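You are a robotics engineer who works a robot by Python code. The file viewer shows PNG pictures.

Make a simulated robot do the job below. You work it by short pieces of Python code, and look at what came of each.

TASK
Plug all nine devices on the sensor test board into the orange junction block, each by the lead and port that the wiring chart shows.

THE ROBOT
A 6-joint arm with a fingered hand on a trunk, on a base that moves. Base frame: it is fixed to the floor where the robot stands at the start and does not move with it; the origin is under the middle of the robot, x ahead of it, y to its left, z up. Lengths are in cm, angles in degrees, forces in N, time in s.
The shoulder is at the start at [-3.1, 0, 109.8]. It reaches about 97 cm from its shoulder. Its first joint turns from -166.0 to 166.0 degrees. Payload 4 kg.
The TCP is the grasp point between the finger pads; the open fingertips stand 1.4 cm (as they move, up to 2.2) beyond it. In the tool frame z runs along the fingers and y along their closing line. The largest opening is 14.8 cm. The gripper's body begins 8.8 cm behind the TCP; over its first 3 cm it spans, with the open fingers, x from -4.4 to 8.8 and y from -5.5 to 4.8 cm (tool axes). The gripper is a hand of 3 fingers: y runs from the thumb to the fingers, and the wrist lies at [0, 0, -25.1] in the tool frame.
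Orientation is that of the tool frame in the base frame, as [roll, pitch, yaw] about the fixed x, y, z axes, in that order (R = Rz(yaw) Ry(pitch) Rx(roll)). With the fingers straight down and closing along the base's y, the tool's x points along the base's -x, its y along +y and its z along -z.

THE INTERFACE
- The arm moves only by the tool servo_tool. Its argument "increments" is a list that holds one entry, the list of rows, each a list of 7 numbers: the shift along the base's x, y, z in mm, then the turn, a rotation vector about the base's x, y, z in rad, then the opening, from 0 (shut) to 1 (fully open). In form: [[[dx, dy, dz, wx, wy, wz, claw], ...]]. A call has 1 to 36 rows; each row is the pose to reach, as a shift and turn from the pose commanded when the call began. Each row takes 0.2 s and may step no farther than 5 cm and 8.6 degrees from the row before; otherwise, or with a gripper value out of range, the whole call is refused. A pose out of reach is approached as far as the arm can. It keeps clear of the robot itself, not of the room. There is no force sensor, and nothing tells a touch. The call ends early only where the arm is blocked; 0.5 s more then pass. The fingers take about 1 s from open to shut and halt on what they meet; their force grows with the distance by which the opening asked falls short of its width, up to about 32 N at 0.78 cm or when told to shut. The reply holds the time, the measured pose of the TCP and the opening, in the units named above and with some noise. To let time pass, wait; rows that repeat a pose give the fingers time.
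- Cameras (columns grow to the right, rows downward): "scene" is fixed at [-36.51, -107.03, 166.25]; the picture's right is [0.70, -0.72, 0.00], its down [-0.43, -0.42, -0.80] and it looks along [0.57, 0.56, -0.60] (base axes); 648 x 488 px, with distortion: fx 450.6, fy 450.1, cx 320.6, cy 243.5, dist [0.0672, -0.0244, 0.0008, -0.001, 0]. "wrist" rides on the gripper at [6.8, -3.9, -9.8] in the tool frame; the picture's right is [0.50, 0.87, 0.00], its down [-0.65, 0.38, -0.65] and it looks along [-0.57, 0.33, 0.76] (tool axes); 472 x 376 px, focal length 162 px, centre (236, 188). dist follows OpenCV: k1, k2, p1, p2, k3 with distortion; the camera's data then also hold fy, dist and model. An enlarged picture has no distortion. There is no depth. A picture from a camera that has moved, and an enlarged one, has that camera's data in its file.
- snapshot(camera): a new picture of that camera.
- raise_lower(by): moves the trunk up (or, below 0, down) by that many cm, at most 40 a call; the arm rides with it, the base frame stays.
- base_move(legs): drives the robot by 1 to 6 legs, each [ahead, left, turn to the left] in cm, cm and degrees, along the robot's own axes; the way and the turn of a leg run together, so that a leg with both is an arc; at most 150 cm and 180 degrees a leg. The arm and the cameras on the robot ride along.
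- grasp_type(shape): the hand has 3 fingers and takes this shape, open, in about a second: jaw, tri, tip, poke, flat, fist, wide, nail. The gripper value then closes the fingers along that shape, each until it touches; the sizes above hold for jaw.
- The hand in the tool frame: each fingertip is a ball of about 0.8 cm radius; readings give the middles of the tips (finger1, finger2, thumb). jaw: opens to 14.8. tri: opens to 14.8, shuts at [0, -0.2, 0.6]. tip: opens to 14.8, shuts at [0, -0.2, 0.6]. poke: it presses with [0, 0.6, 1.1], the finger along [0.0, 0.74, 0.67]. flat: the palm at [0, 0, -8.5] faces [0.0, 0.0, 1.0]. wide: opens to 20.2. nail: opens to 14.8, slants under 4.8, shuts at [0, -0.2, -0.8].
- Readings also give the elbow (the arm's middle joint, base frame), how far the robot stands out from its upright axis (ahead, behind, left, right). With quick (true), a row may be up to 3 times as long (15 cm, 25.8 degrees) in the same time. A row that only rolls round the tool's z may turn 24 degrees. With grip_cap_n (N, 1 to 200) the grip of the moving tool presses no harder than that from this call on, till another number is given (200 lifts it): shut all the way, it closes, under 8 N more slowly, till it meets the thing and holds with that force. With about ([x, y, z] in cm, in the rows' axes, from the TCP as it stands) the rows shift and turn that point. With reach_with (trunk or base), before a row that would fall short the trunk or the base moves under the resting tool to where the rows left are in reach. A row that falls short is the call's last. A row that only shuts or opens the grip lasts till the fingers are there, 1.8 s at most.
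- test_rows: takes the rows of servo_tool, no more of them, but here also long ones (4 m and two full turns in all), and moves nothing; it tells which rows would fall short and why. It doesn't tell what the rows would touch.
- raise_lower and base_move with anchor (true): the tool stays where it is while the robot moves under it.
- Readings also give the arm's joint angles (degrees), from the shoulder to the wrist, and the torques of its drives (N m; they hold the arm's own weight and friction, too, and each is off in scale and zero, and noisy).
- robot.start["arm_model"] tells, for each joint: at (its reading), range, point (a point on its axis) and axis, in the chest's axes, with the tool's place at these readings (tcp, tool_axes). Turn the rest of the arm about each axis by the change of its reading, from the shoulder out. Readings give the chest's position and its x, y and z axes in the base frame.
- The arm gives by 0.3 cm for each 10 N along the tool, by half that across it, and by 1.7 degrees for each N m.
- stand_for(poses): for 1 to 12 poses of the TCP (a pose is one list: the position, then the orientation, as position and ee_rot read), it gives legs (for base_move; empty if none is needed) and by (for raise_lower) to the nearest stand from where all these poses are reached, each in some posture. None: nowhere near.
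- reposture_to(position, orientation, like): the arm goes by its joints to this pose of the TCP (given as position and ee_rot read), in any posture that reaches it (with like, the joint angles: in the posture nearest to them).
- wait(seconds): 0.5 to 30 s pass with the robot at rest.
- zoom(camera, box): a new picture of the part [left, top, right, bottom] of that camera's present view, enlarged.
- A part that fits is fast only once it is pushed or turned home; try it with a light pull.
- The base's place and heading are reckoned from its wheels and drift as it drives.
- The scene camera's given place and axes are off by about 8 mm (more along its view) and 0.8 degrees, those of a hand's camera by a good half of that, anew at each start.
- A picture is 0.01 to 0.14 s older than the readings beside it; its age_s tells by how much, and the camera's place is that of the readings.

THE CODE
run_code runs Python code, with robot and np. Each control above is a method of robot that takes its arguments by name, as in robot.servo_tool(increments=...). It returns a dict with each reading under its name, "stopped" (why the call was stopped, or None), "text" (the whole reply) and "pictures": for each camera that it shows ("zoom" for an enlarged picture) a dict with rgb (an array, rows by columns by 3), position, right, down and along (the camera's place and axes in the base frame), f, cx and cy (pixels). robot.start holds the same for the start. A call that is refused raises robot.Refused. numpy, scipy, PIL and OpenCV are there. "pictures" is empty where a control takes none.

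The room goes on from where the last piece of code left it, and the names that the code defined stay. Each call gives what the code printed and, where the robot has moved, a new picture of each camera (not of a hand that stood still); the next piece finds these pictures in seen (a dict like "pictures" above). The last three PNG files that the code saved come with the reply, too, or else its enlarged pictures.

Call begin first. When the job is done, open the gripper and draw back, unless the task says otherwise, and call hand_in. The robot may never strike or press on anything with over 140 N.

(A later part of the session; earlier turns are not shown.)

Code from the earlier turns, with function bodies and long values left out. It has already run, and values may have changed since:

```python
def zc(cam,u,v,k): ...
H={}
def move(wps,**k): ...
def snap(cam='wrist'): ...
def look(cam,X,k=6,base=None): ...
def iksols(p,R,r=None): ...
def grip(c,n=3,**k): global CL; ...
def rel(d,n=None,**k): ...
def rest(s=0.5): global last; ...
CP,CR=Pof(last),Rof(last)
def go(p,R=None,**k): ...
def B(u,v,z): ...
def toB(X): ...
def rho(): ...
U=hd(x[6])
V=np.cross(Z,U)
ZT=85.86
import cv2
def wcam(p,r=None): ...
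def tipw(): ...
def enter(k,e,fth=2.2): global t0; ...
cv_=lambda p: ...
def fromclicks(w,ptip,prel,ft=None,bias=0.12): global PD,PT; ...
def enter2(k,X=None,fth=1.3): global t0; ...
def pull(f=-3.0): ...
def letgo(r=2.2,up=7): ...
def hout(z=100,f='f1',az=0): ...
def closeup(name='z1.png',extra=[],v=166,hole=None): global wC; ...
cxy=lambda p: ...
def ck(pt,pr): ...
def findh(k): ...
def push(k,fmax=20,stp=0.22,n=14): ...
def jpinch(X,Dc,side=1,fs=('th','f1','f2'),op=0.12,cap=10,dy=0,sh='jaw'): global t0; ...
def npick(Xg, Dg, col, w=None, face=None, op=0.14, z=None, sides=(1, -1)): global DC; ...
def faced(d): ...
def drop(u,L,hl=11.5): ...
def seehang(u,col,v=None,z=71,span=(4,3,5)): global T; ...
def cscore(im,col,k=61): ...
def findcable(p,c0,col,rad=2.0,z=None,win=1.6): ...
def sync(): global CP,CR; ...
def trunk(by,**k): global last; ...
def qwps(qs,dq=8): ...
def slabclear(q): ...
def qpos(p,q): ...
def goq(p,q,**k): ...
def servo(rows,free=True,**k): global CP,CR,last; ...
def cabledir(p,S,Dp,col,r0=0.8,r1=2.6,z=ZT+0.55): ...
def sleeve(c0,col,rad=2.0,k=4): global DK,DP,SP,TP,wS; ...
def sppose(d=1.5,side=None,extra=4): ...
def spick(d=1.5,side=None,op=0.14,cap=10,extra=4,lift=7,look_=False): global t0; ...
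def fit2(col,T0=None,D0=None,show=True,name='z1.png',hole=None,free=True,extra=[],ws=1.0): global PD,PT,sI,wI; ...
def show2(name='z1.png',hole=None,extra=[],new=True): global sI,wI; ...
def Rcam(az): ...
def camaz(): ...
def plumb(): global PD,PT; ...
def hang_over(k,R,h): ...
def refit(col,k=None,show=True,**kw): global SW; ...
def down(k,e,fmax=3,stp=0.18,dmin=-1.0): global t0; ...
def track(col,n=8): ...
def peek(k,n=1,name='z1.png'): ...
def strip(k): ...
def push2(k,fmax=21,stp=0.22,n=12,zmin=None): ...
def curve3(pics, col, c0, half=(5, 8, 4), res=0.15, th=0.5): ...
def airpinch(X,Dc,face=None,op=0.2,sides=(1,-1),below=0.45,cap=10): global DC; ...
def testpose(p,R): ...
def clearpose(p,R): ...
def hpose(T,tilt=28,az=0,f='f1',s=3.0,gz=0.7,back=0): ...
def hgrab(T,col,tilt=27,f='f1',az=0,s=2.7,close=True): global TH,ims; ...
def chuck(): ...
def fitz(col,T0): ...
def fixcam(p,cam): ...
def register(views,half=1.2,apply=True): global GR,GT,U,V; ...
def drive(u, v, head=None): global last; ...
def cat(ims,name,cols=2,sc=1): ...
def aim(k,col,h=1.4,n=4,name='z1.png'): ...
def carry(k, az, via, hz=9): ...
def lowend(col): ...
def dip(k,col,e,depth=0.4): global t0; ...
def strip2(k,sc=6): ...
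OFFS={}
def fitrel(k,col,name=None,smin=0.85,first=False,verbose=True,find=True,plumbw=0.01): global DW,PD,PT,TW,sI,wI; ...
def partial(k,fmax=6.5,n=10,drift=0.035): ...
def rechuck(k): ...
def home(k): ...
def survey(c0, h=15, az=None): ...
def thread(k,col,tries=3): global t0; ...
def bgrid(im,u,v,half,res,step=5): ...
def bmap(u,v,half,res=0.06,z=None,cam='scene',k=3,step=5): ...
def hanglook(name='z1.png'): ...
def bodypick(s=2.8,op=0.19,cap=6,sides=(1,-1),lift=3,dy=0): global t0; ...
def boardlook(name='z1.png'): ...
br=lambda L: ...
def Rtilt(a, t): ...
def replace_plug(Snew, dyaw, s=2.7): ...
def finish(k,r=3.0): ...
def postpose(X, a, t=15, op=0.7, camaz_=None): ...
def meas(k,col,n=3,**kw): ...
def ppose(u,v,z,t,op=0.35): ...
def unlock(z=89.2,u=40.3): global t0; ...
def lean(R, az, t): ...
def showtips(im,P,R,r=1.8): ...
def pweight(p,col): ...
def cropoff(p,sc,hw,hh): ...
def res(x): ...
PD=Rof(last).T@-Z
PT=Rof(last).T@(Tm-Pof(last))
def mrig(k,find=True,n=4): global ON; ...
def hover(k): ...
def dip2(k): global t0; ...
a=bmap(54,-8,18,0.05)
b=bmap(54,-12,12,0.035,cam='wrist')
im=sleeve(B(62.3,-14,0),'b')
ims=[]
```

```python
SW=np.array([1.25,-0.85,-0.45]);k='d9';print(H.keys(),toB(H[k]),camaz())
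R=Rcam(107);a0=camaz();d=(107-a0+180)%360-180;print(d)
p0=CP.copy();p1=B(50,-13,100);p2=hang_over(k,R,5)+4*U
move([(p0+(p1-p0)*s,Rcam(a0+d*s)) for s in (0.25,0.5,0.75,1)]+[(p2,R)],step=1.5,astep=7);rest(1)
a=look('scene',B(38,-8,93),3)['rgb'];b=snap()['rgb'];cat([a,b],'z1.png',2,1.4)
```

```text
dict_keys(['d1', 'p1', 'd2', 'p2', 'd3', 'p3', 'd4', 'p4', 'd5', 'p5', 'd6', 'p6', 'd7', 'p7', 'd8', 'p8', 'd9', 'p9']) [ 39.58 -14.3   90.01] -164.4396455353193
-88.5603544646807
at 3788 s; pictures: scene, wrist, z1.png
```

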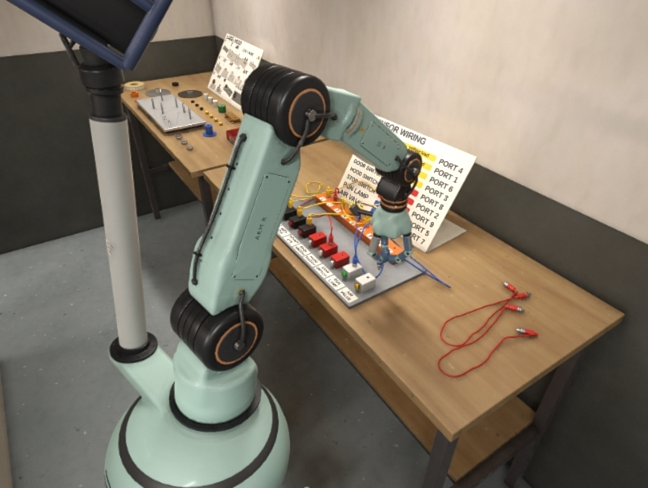

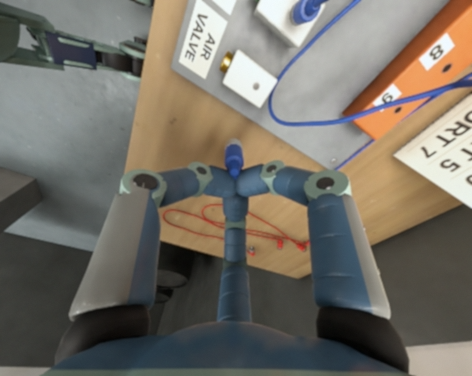

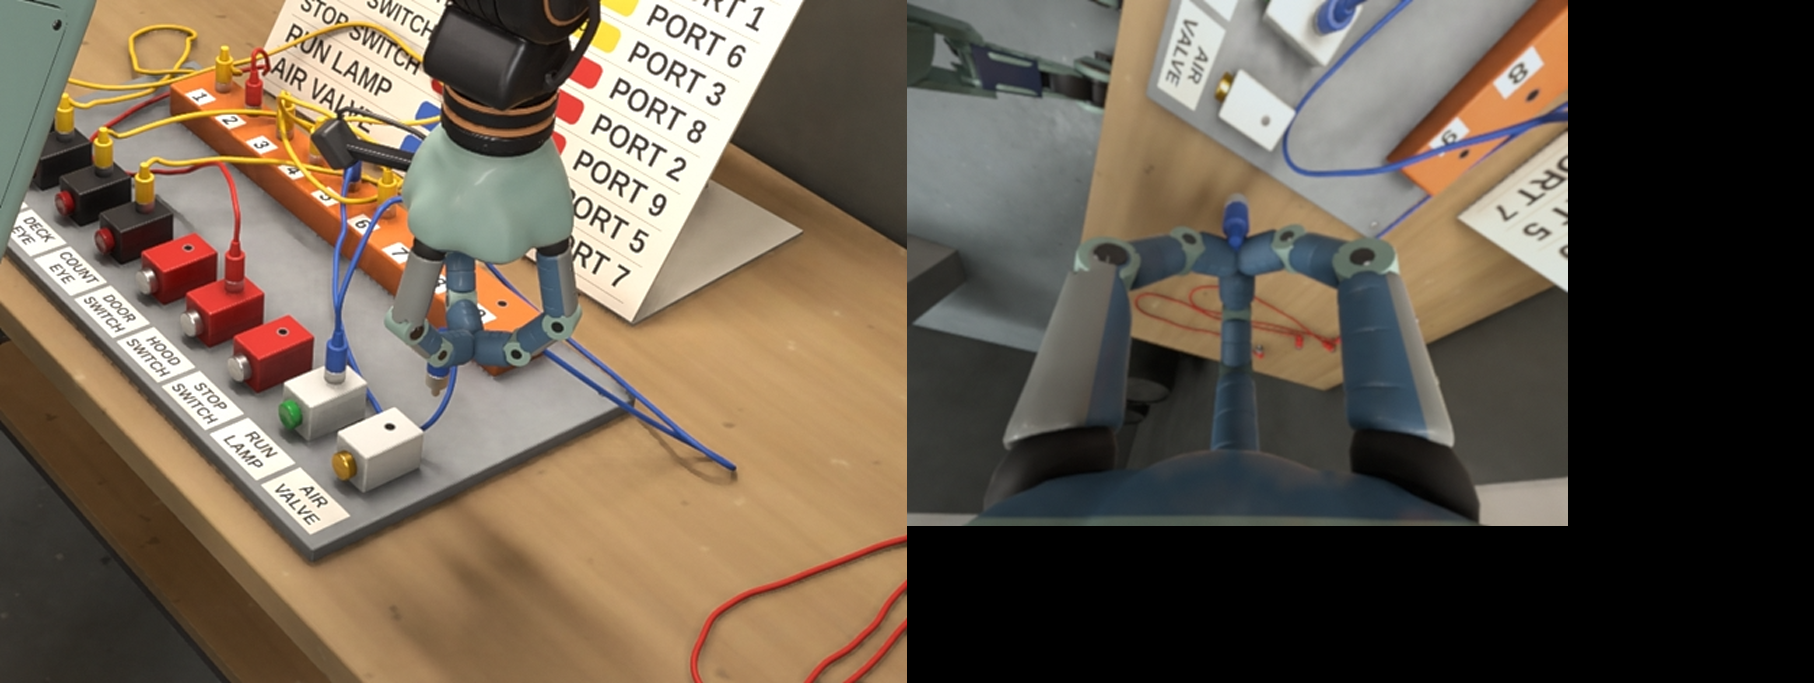

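```python
go(hang_over(k,R,3.0),R,step=1.0);go(hang_over(k,R,1.8),R,step=0.3);plumb();rest(6)
OFFS.pop((k,'w'),None);OFFS.pop((k,'s'),None)
e=meas(k,'b',first=True,plumbw=0.01);print(e,PT,PD,DW);show2('z1.png',H[k],[],False);
```

```text
tip-hole U -0.21 V -0.05 z 2.13 sd 0.01 lean [-1.4 -1.8]
[0.   0.22 2.13] [ 1.33 -0.98  3.92] [ 0.02 -0.03  1.  ] [-0.02  0.03 -1.  ]
at 3799 s; pictures: scene, wrist, z1.png
```

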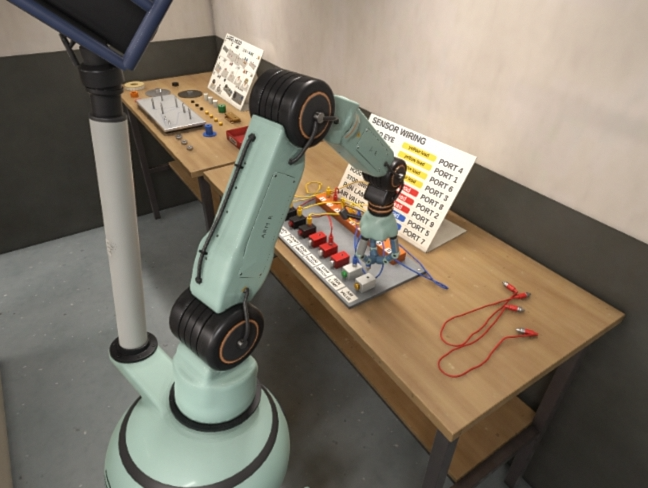

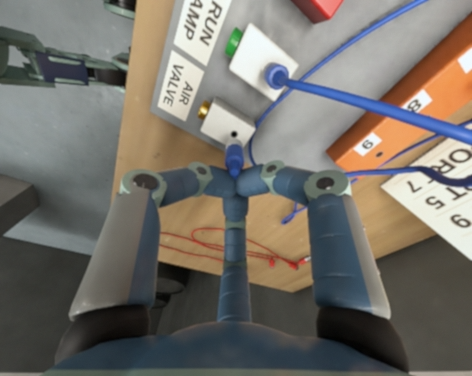

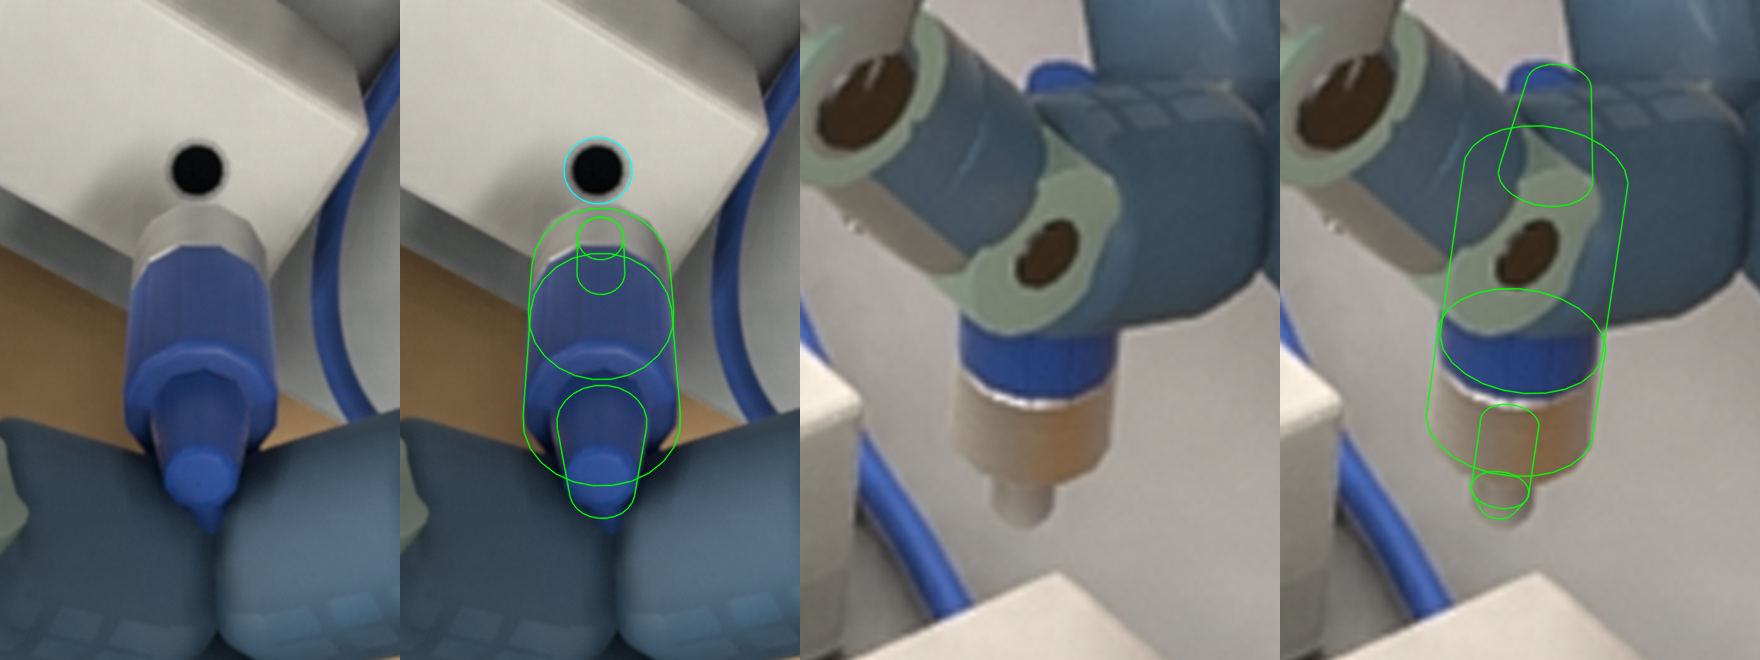

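```python
ok=thread(k,'b',2);print(ok)
```

```text
tip-hole U -0.21 V -0.04 z 2.13 sd 0.01 lean [-1.4 -1.7]
  tip-hole U 0.11 V -0.03 z 1.55 sd 0.01 lean [-0.6 -1.3]
  tip-hole U 0.06 V -0.10 z 0.54 sd 0.00 lean [-0.6 -1.1]
  tip-hole U 0.08 V -0.02 z 0.05 sd 0.00 lean [ 0.1 -2.2]
try 0 IN [-0.02  0.14] F 1.2
True
at 3831 s; pictures: scene, wrist, z1.png
```

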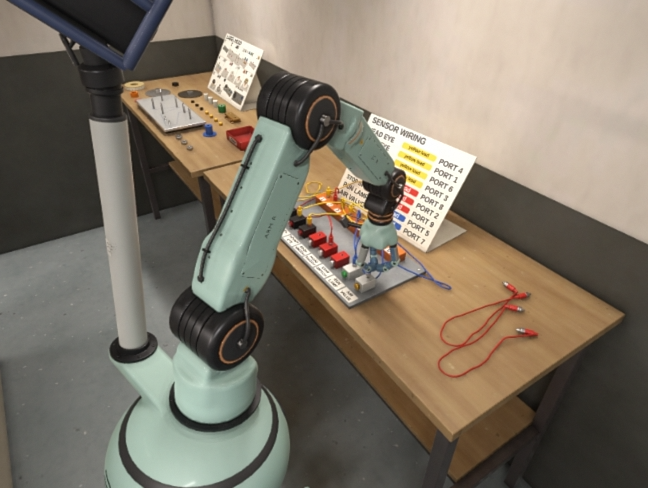

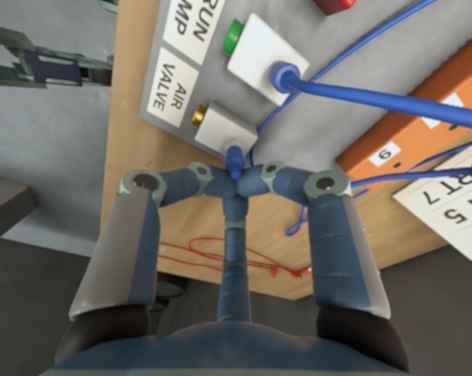

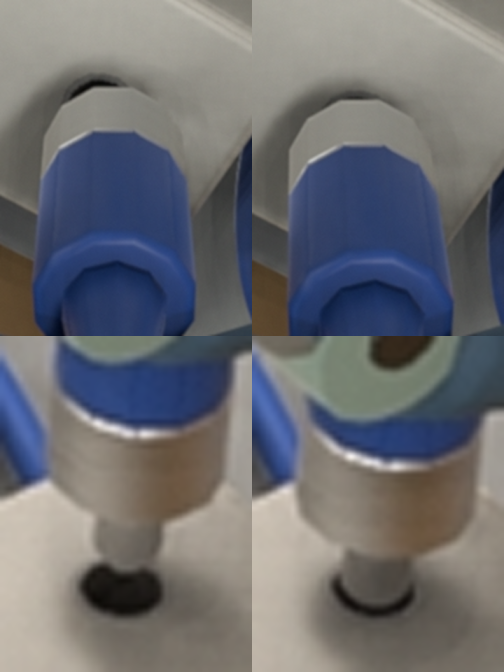

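```python
ims,F=partial(k,fmax=7.8,drift=0.025);cat(br(ims)+[cv2.resize(zc('wrist',236,170,5)['rgb'][:,120:352],(224,350))],'z1.png',8)
```

```text
partial 3.52/2.5 3.34/2.6 3.20/3.6 3.06/5.0 3.02/7.0 2.73/7.9 [0.81 0.79 0.6 ]
at 3838 s; pictures: scene, wrist, z1.png
```

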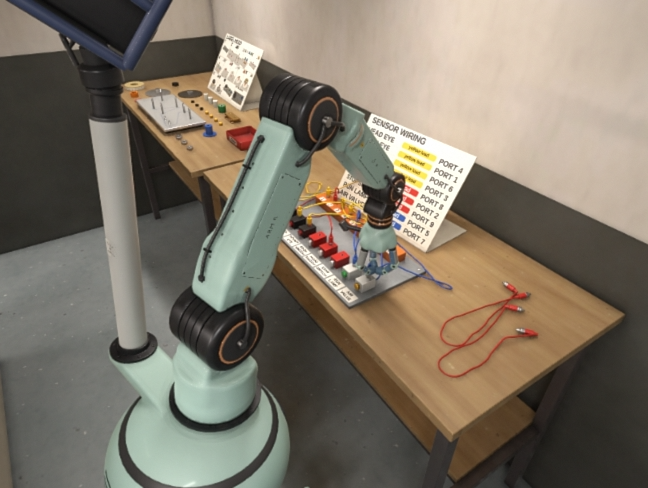

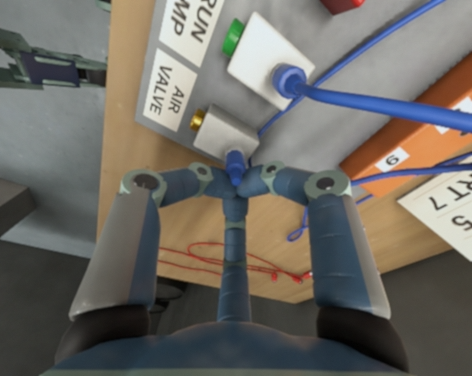

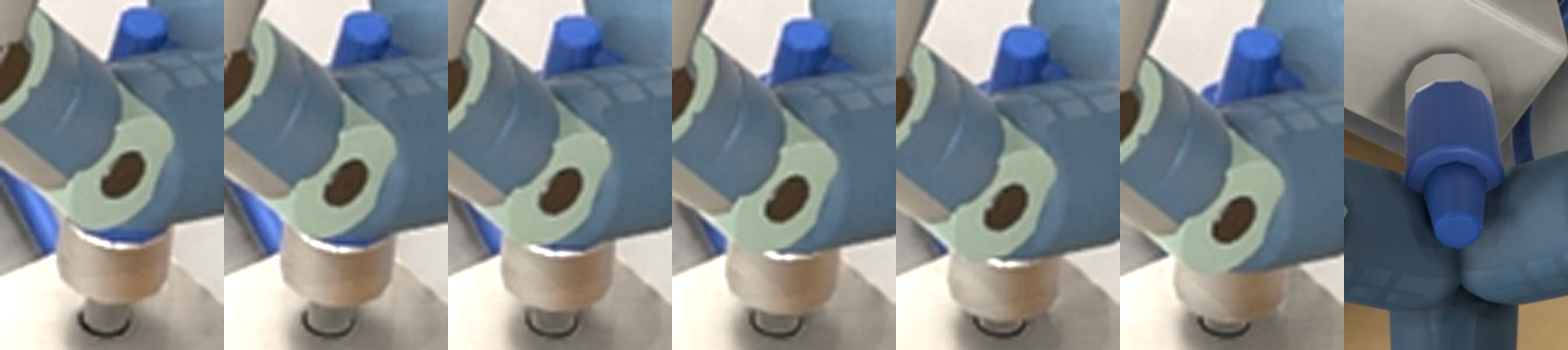

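```python
ims=rechuck(k);cat(br(ims),'z1.png',2,1.5)
```

```text
at 3842 s; pictures: scene, wrist, z1.png
```

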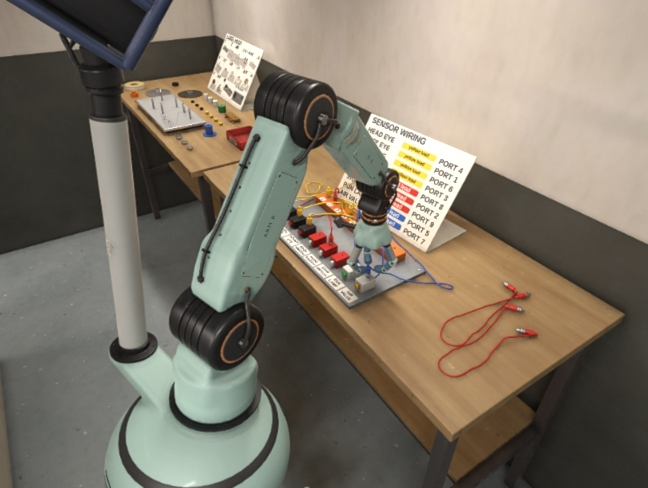

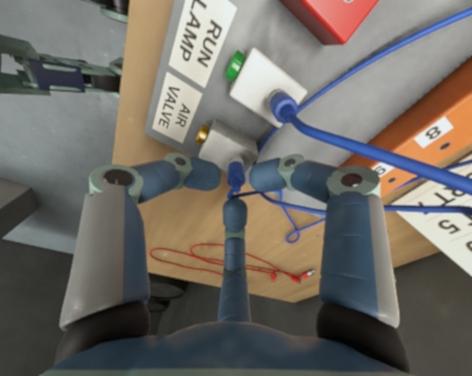

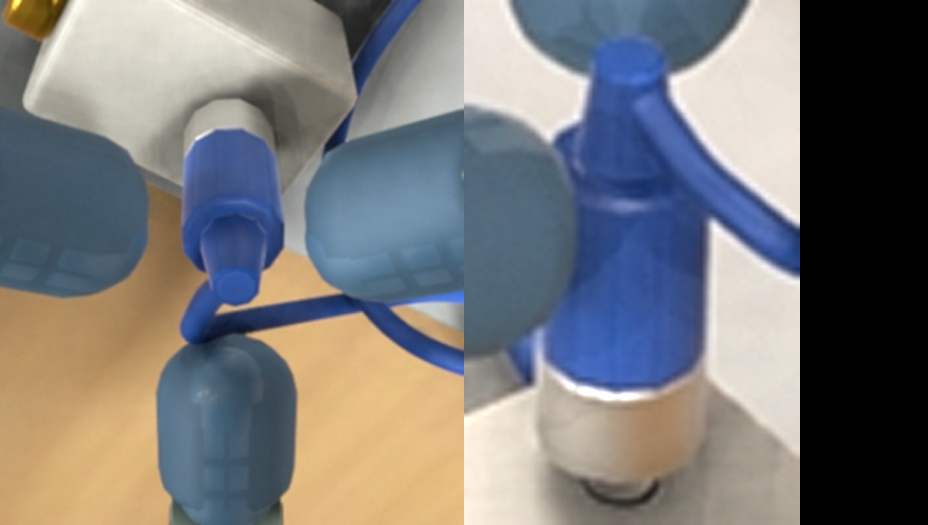

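```python
print(finish(k,3.0))
```

```text
chuck [1.5  1.   1.15]
push2 3.33/4.3 3.20/8.5 3.01/9.3 2.93/9.7 2.63/10.7 2.50/12.5 2.47/17.0 2.51/21.6 [-1.68 -1.39 21.57] [1.48 0.95 1.02]
pull 92.53/13.8 92.56/6.2 92.63/1.9 92.60/0.3 92.65/-1.4 92.81/-4.7 FAST
DONE d9 [-0.66  0.04  1.96]
True
at 3865 s; pictures: scene, wrist, z1.png
```

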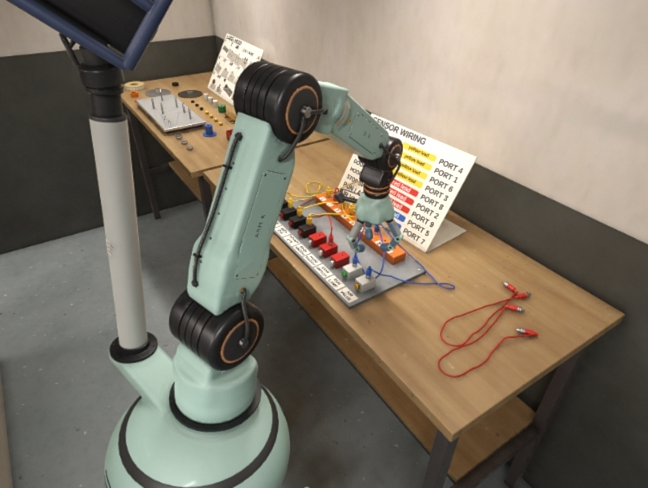

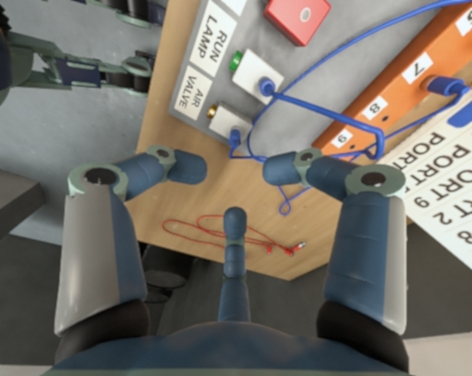

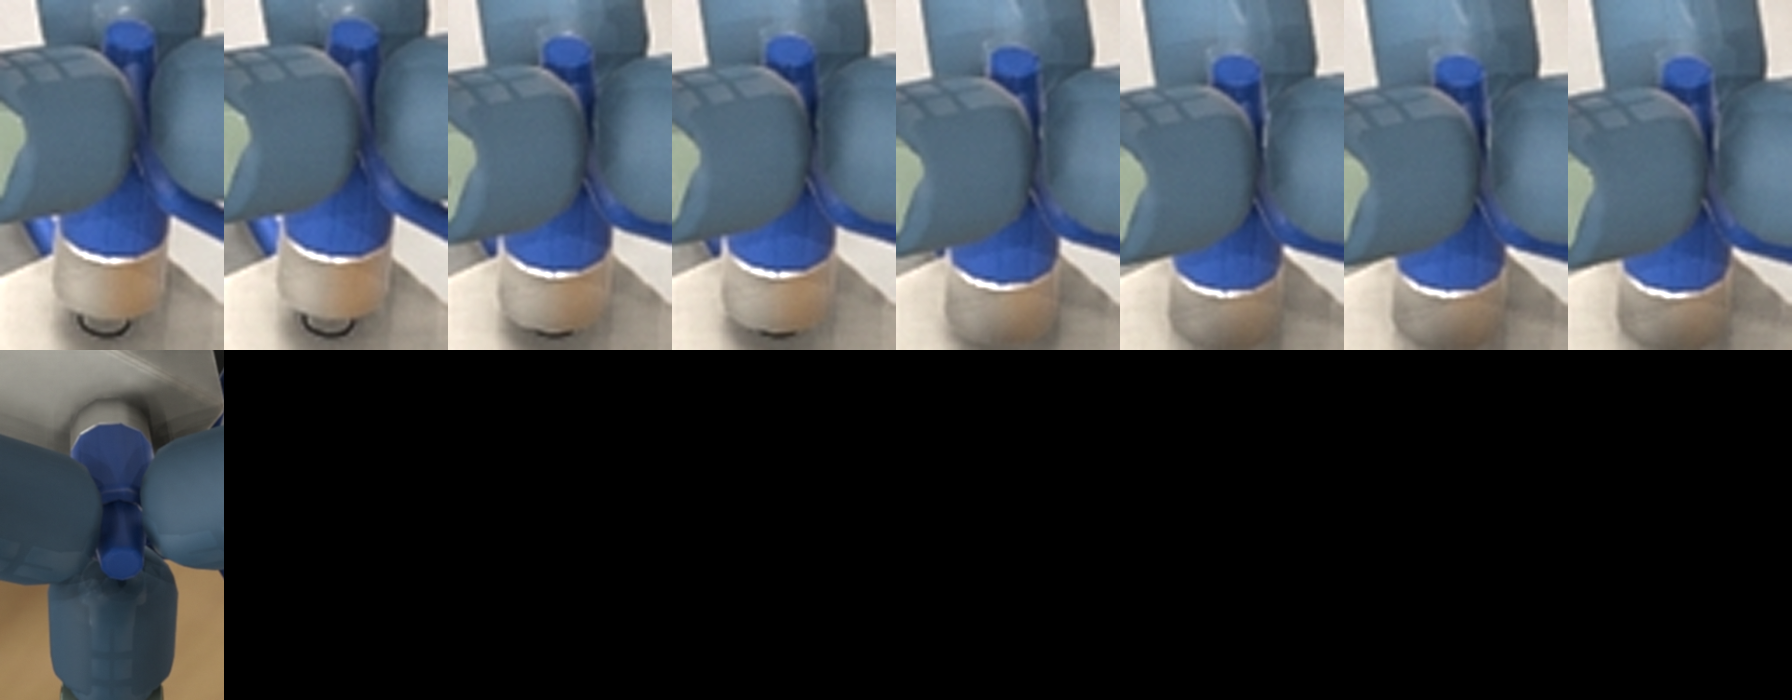

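```python
go(B(44,-15,110),step=1.5);survey(B(64,0,0),20)
a=bmap(66,2,21,0.045,cam='wrist');b=look('scene',B(32,-5,92),3)['rgb'];cat([a,b],'z1.png',2,1.0)
c=bmap(66,4,21,0.045);cat([c],'z2.png',1,1.0)
```

```text
at 3870 s; pictures: scene, wrist, z1.png, z2.png
```

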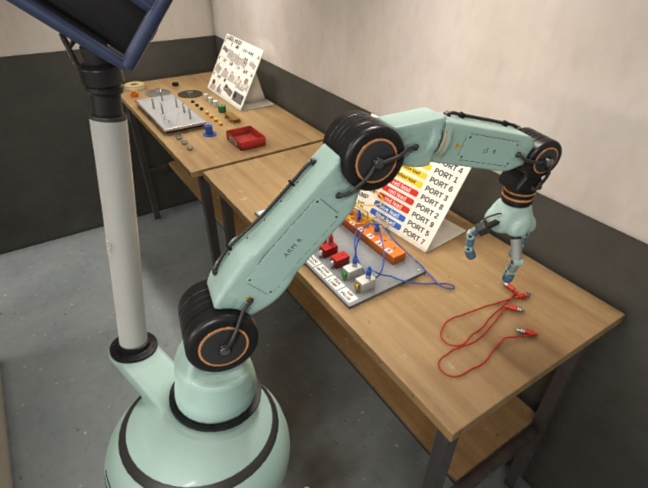

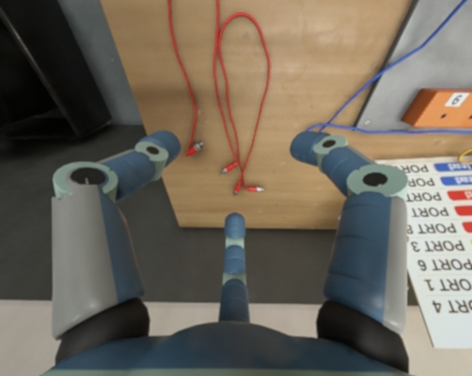

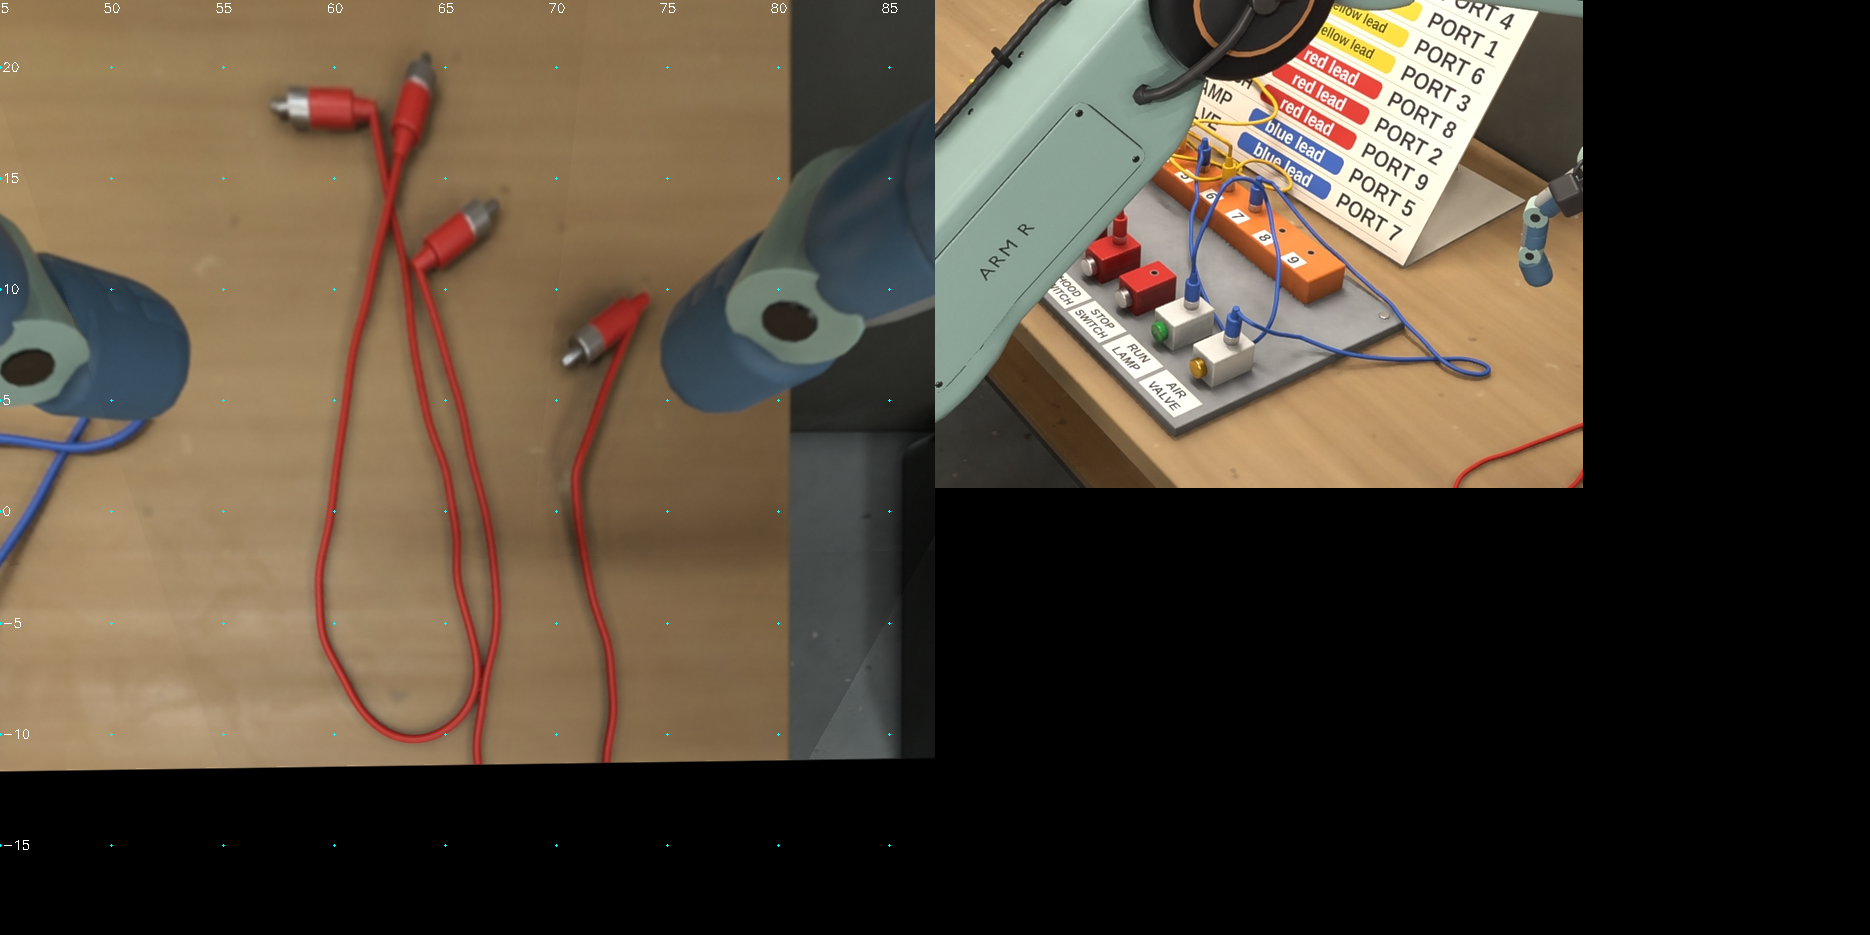

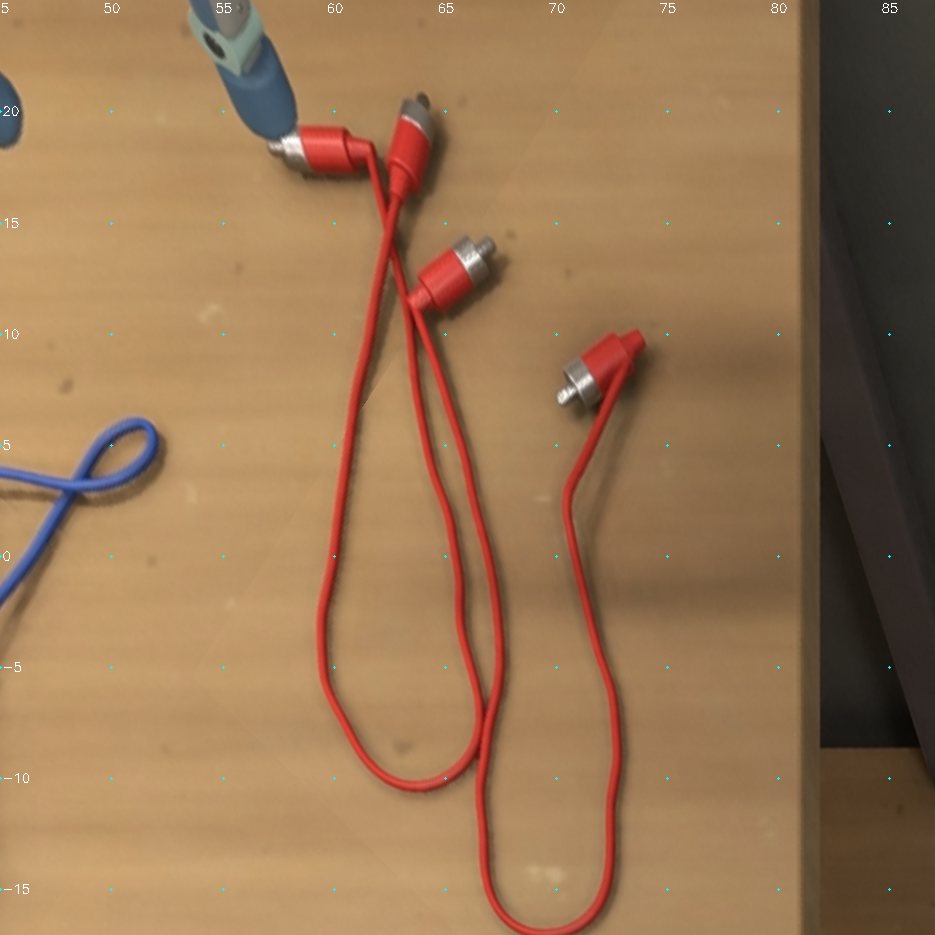

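```python
survey(B(33,-7,0),24)
a=bmap(30,-6,17,0.04,z=90,cam='wrist'); b=look('scene',B(30,-6,94),4)['rgb']; cat([a,b],'z1.png',2,1.0)
```

```text
at 3873 s; pictures: scene, wrist, z1.png
```

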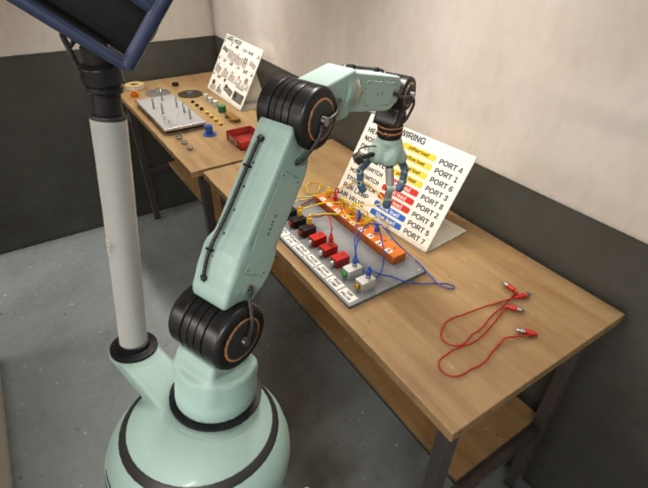

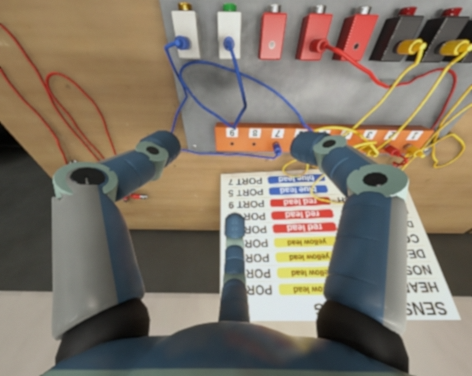

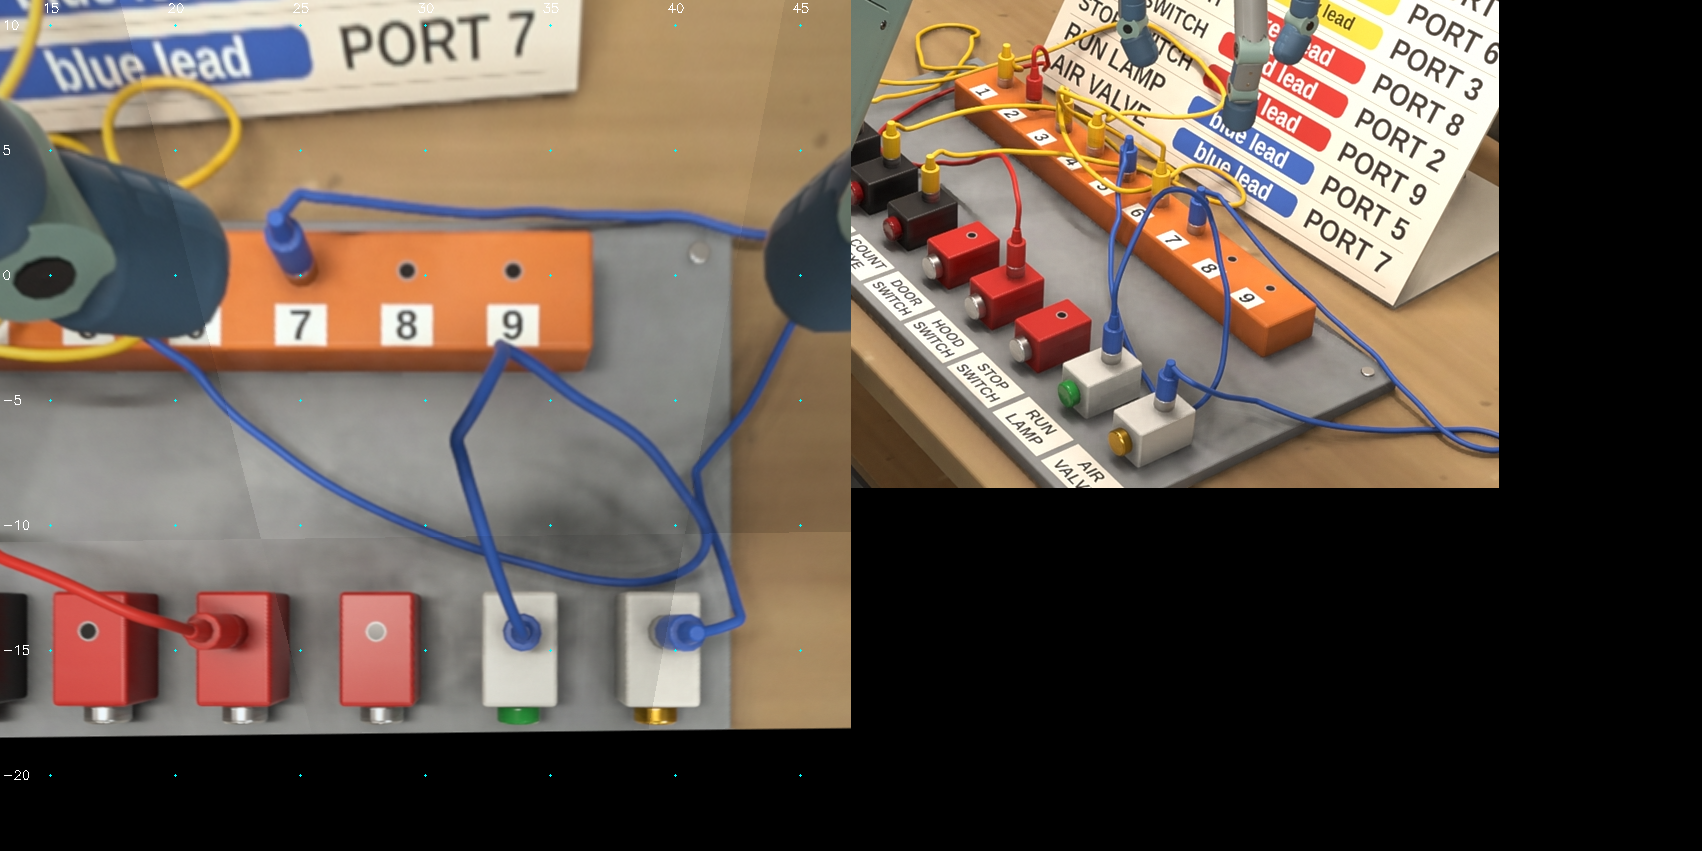

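```python
go(B(44,-7,112),step=2);survey(B(60,3,0),15)
X=B(60.9,6.3,ZT+0.2);X=npick(X,V,'r',w=wcam(look('wrist',X,3)),face=V,op=0.13);print(toB(X),rho())
rel([0,0,2],n=3,free=False);rest()
a=look('scene',B(62,8,88),4)['rgb'];b=snap()['rgb'];cat([a,b],'z1.png',2,1.4)
```

```text
cable [ 53.49 -78.56  86.06] [ 0.93 -0.37 -0.  ] sd 0.10 turn 9 (np.float64(38.781402934057674), -1, 'f2')
npinch f2 z 85.91 F 5.5 [0.9  1.04 0.85] 0.05
[60.81  6.31 86.06] [0.85 0.88 0.87]
at 3893 s; pictures: scene, wrist, z1.png
```

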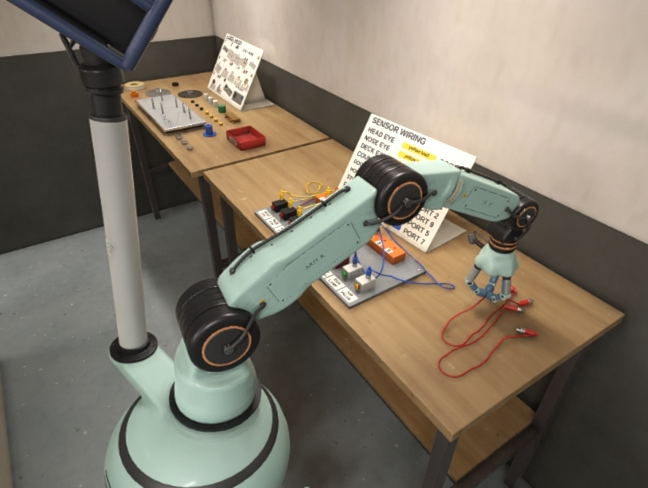

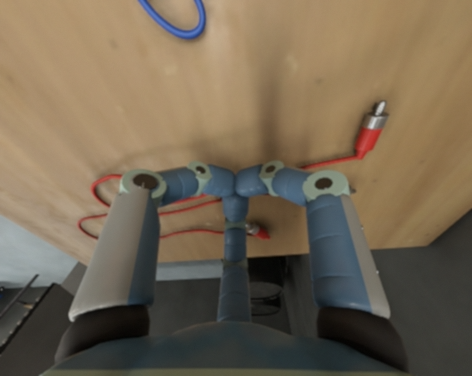

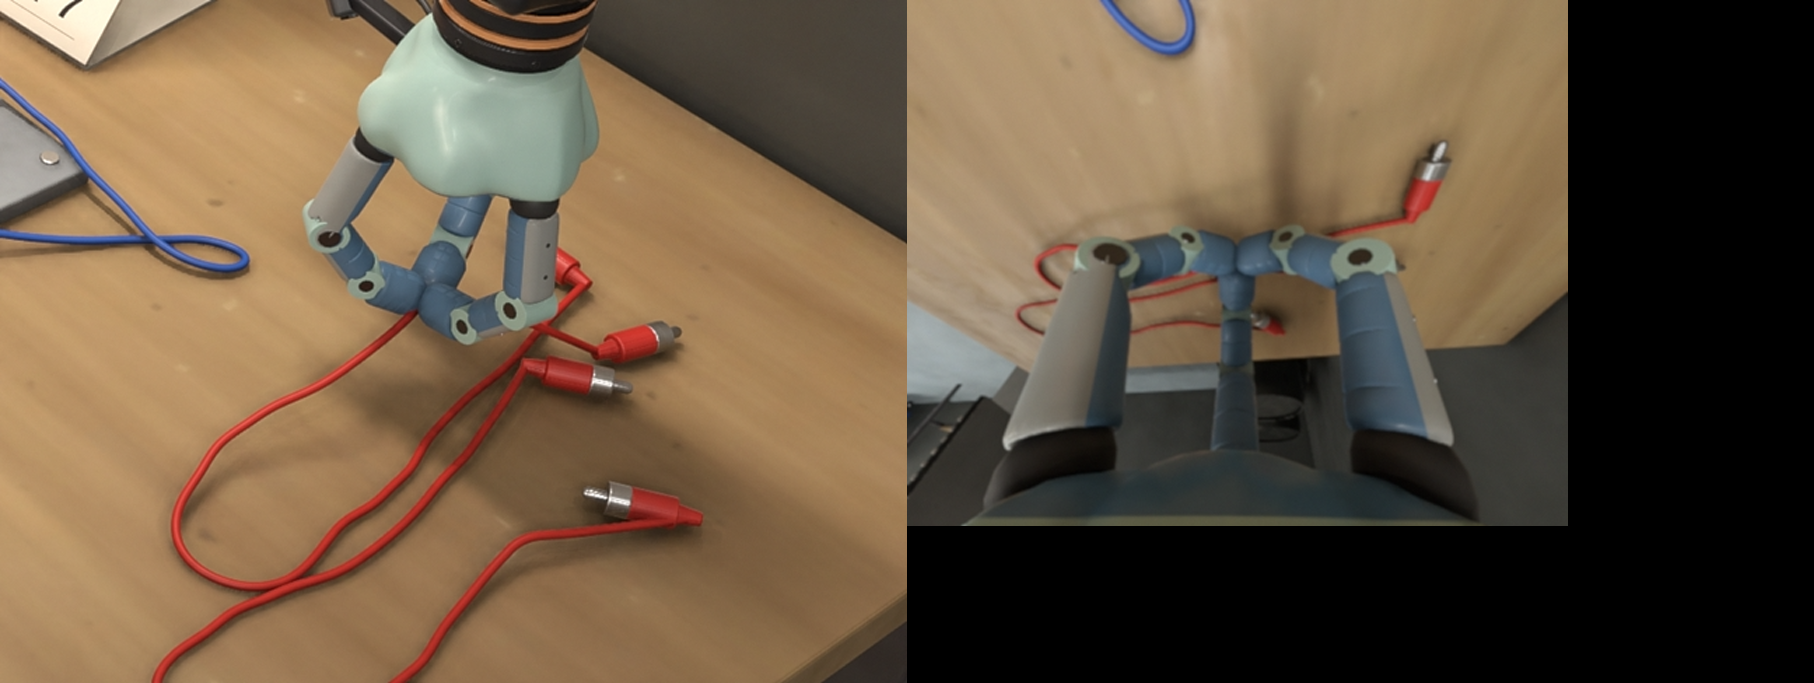

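```python
Rs=CR.copy()
move([(B(59.5,5,98),Rs),(B(55,-2,98.5),Rs),(B(53,-7,94),Rs),(B(52,-13,89),Rs),(B(51.5,-16,87.5),Rs)],step=1.0,free=False);rest()
a=look('scene',B(58,-2,88),2.8)['rgb'];b=snap()['rgb'];cat([a,b],'z1.png',2,1.4)
```

```text
at 3903 s; pictures: scene, wrist, z1.png
```

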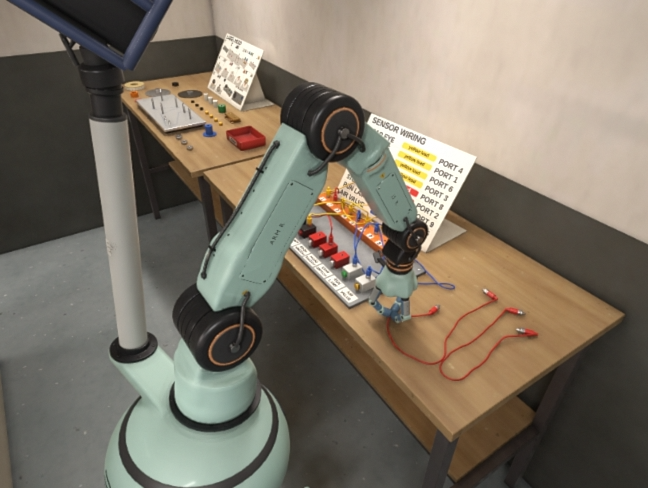

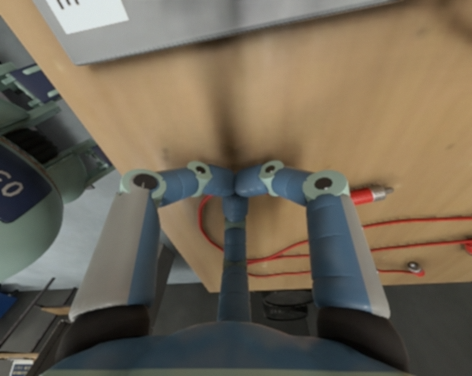

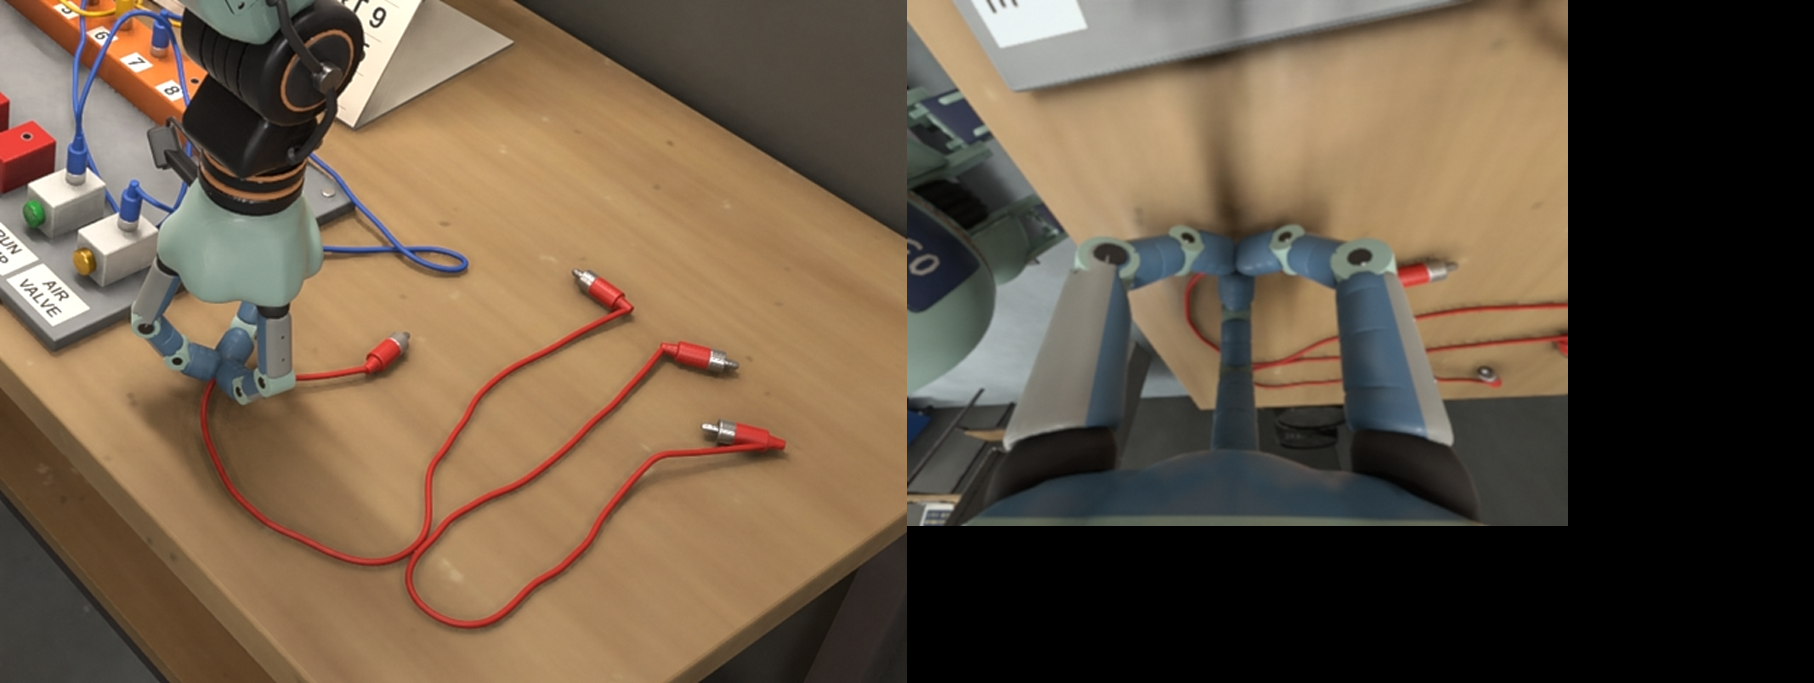

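```python
go(B(51.5,-16,86.6),step=0.3,free=False);grip(0.16,n=3);rel([0,0,3],n=3,free=False);rel([0,0,6],n=3);rest()
survey(B(55,-6,0),14)
a=bmap(62,-3,21,0.05);b=snap()['rgb'];cat([a,b],'z1.png',2,1.0)
```

```text
at 3912 s; pictures: scene, wrist, z1.png
```

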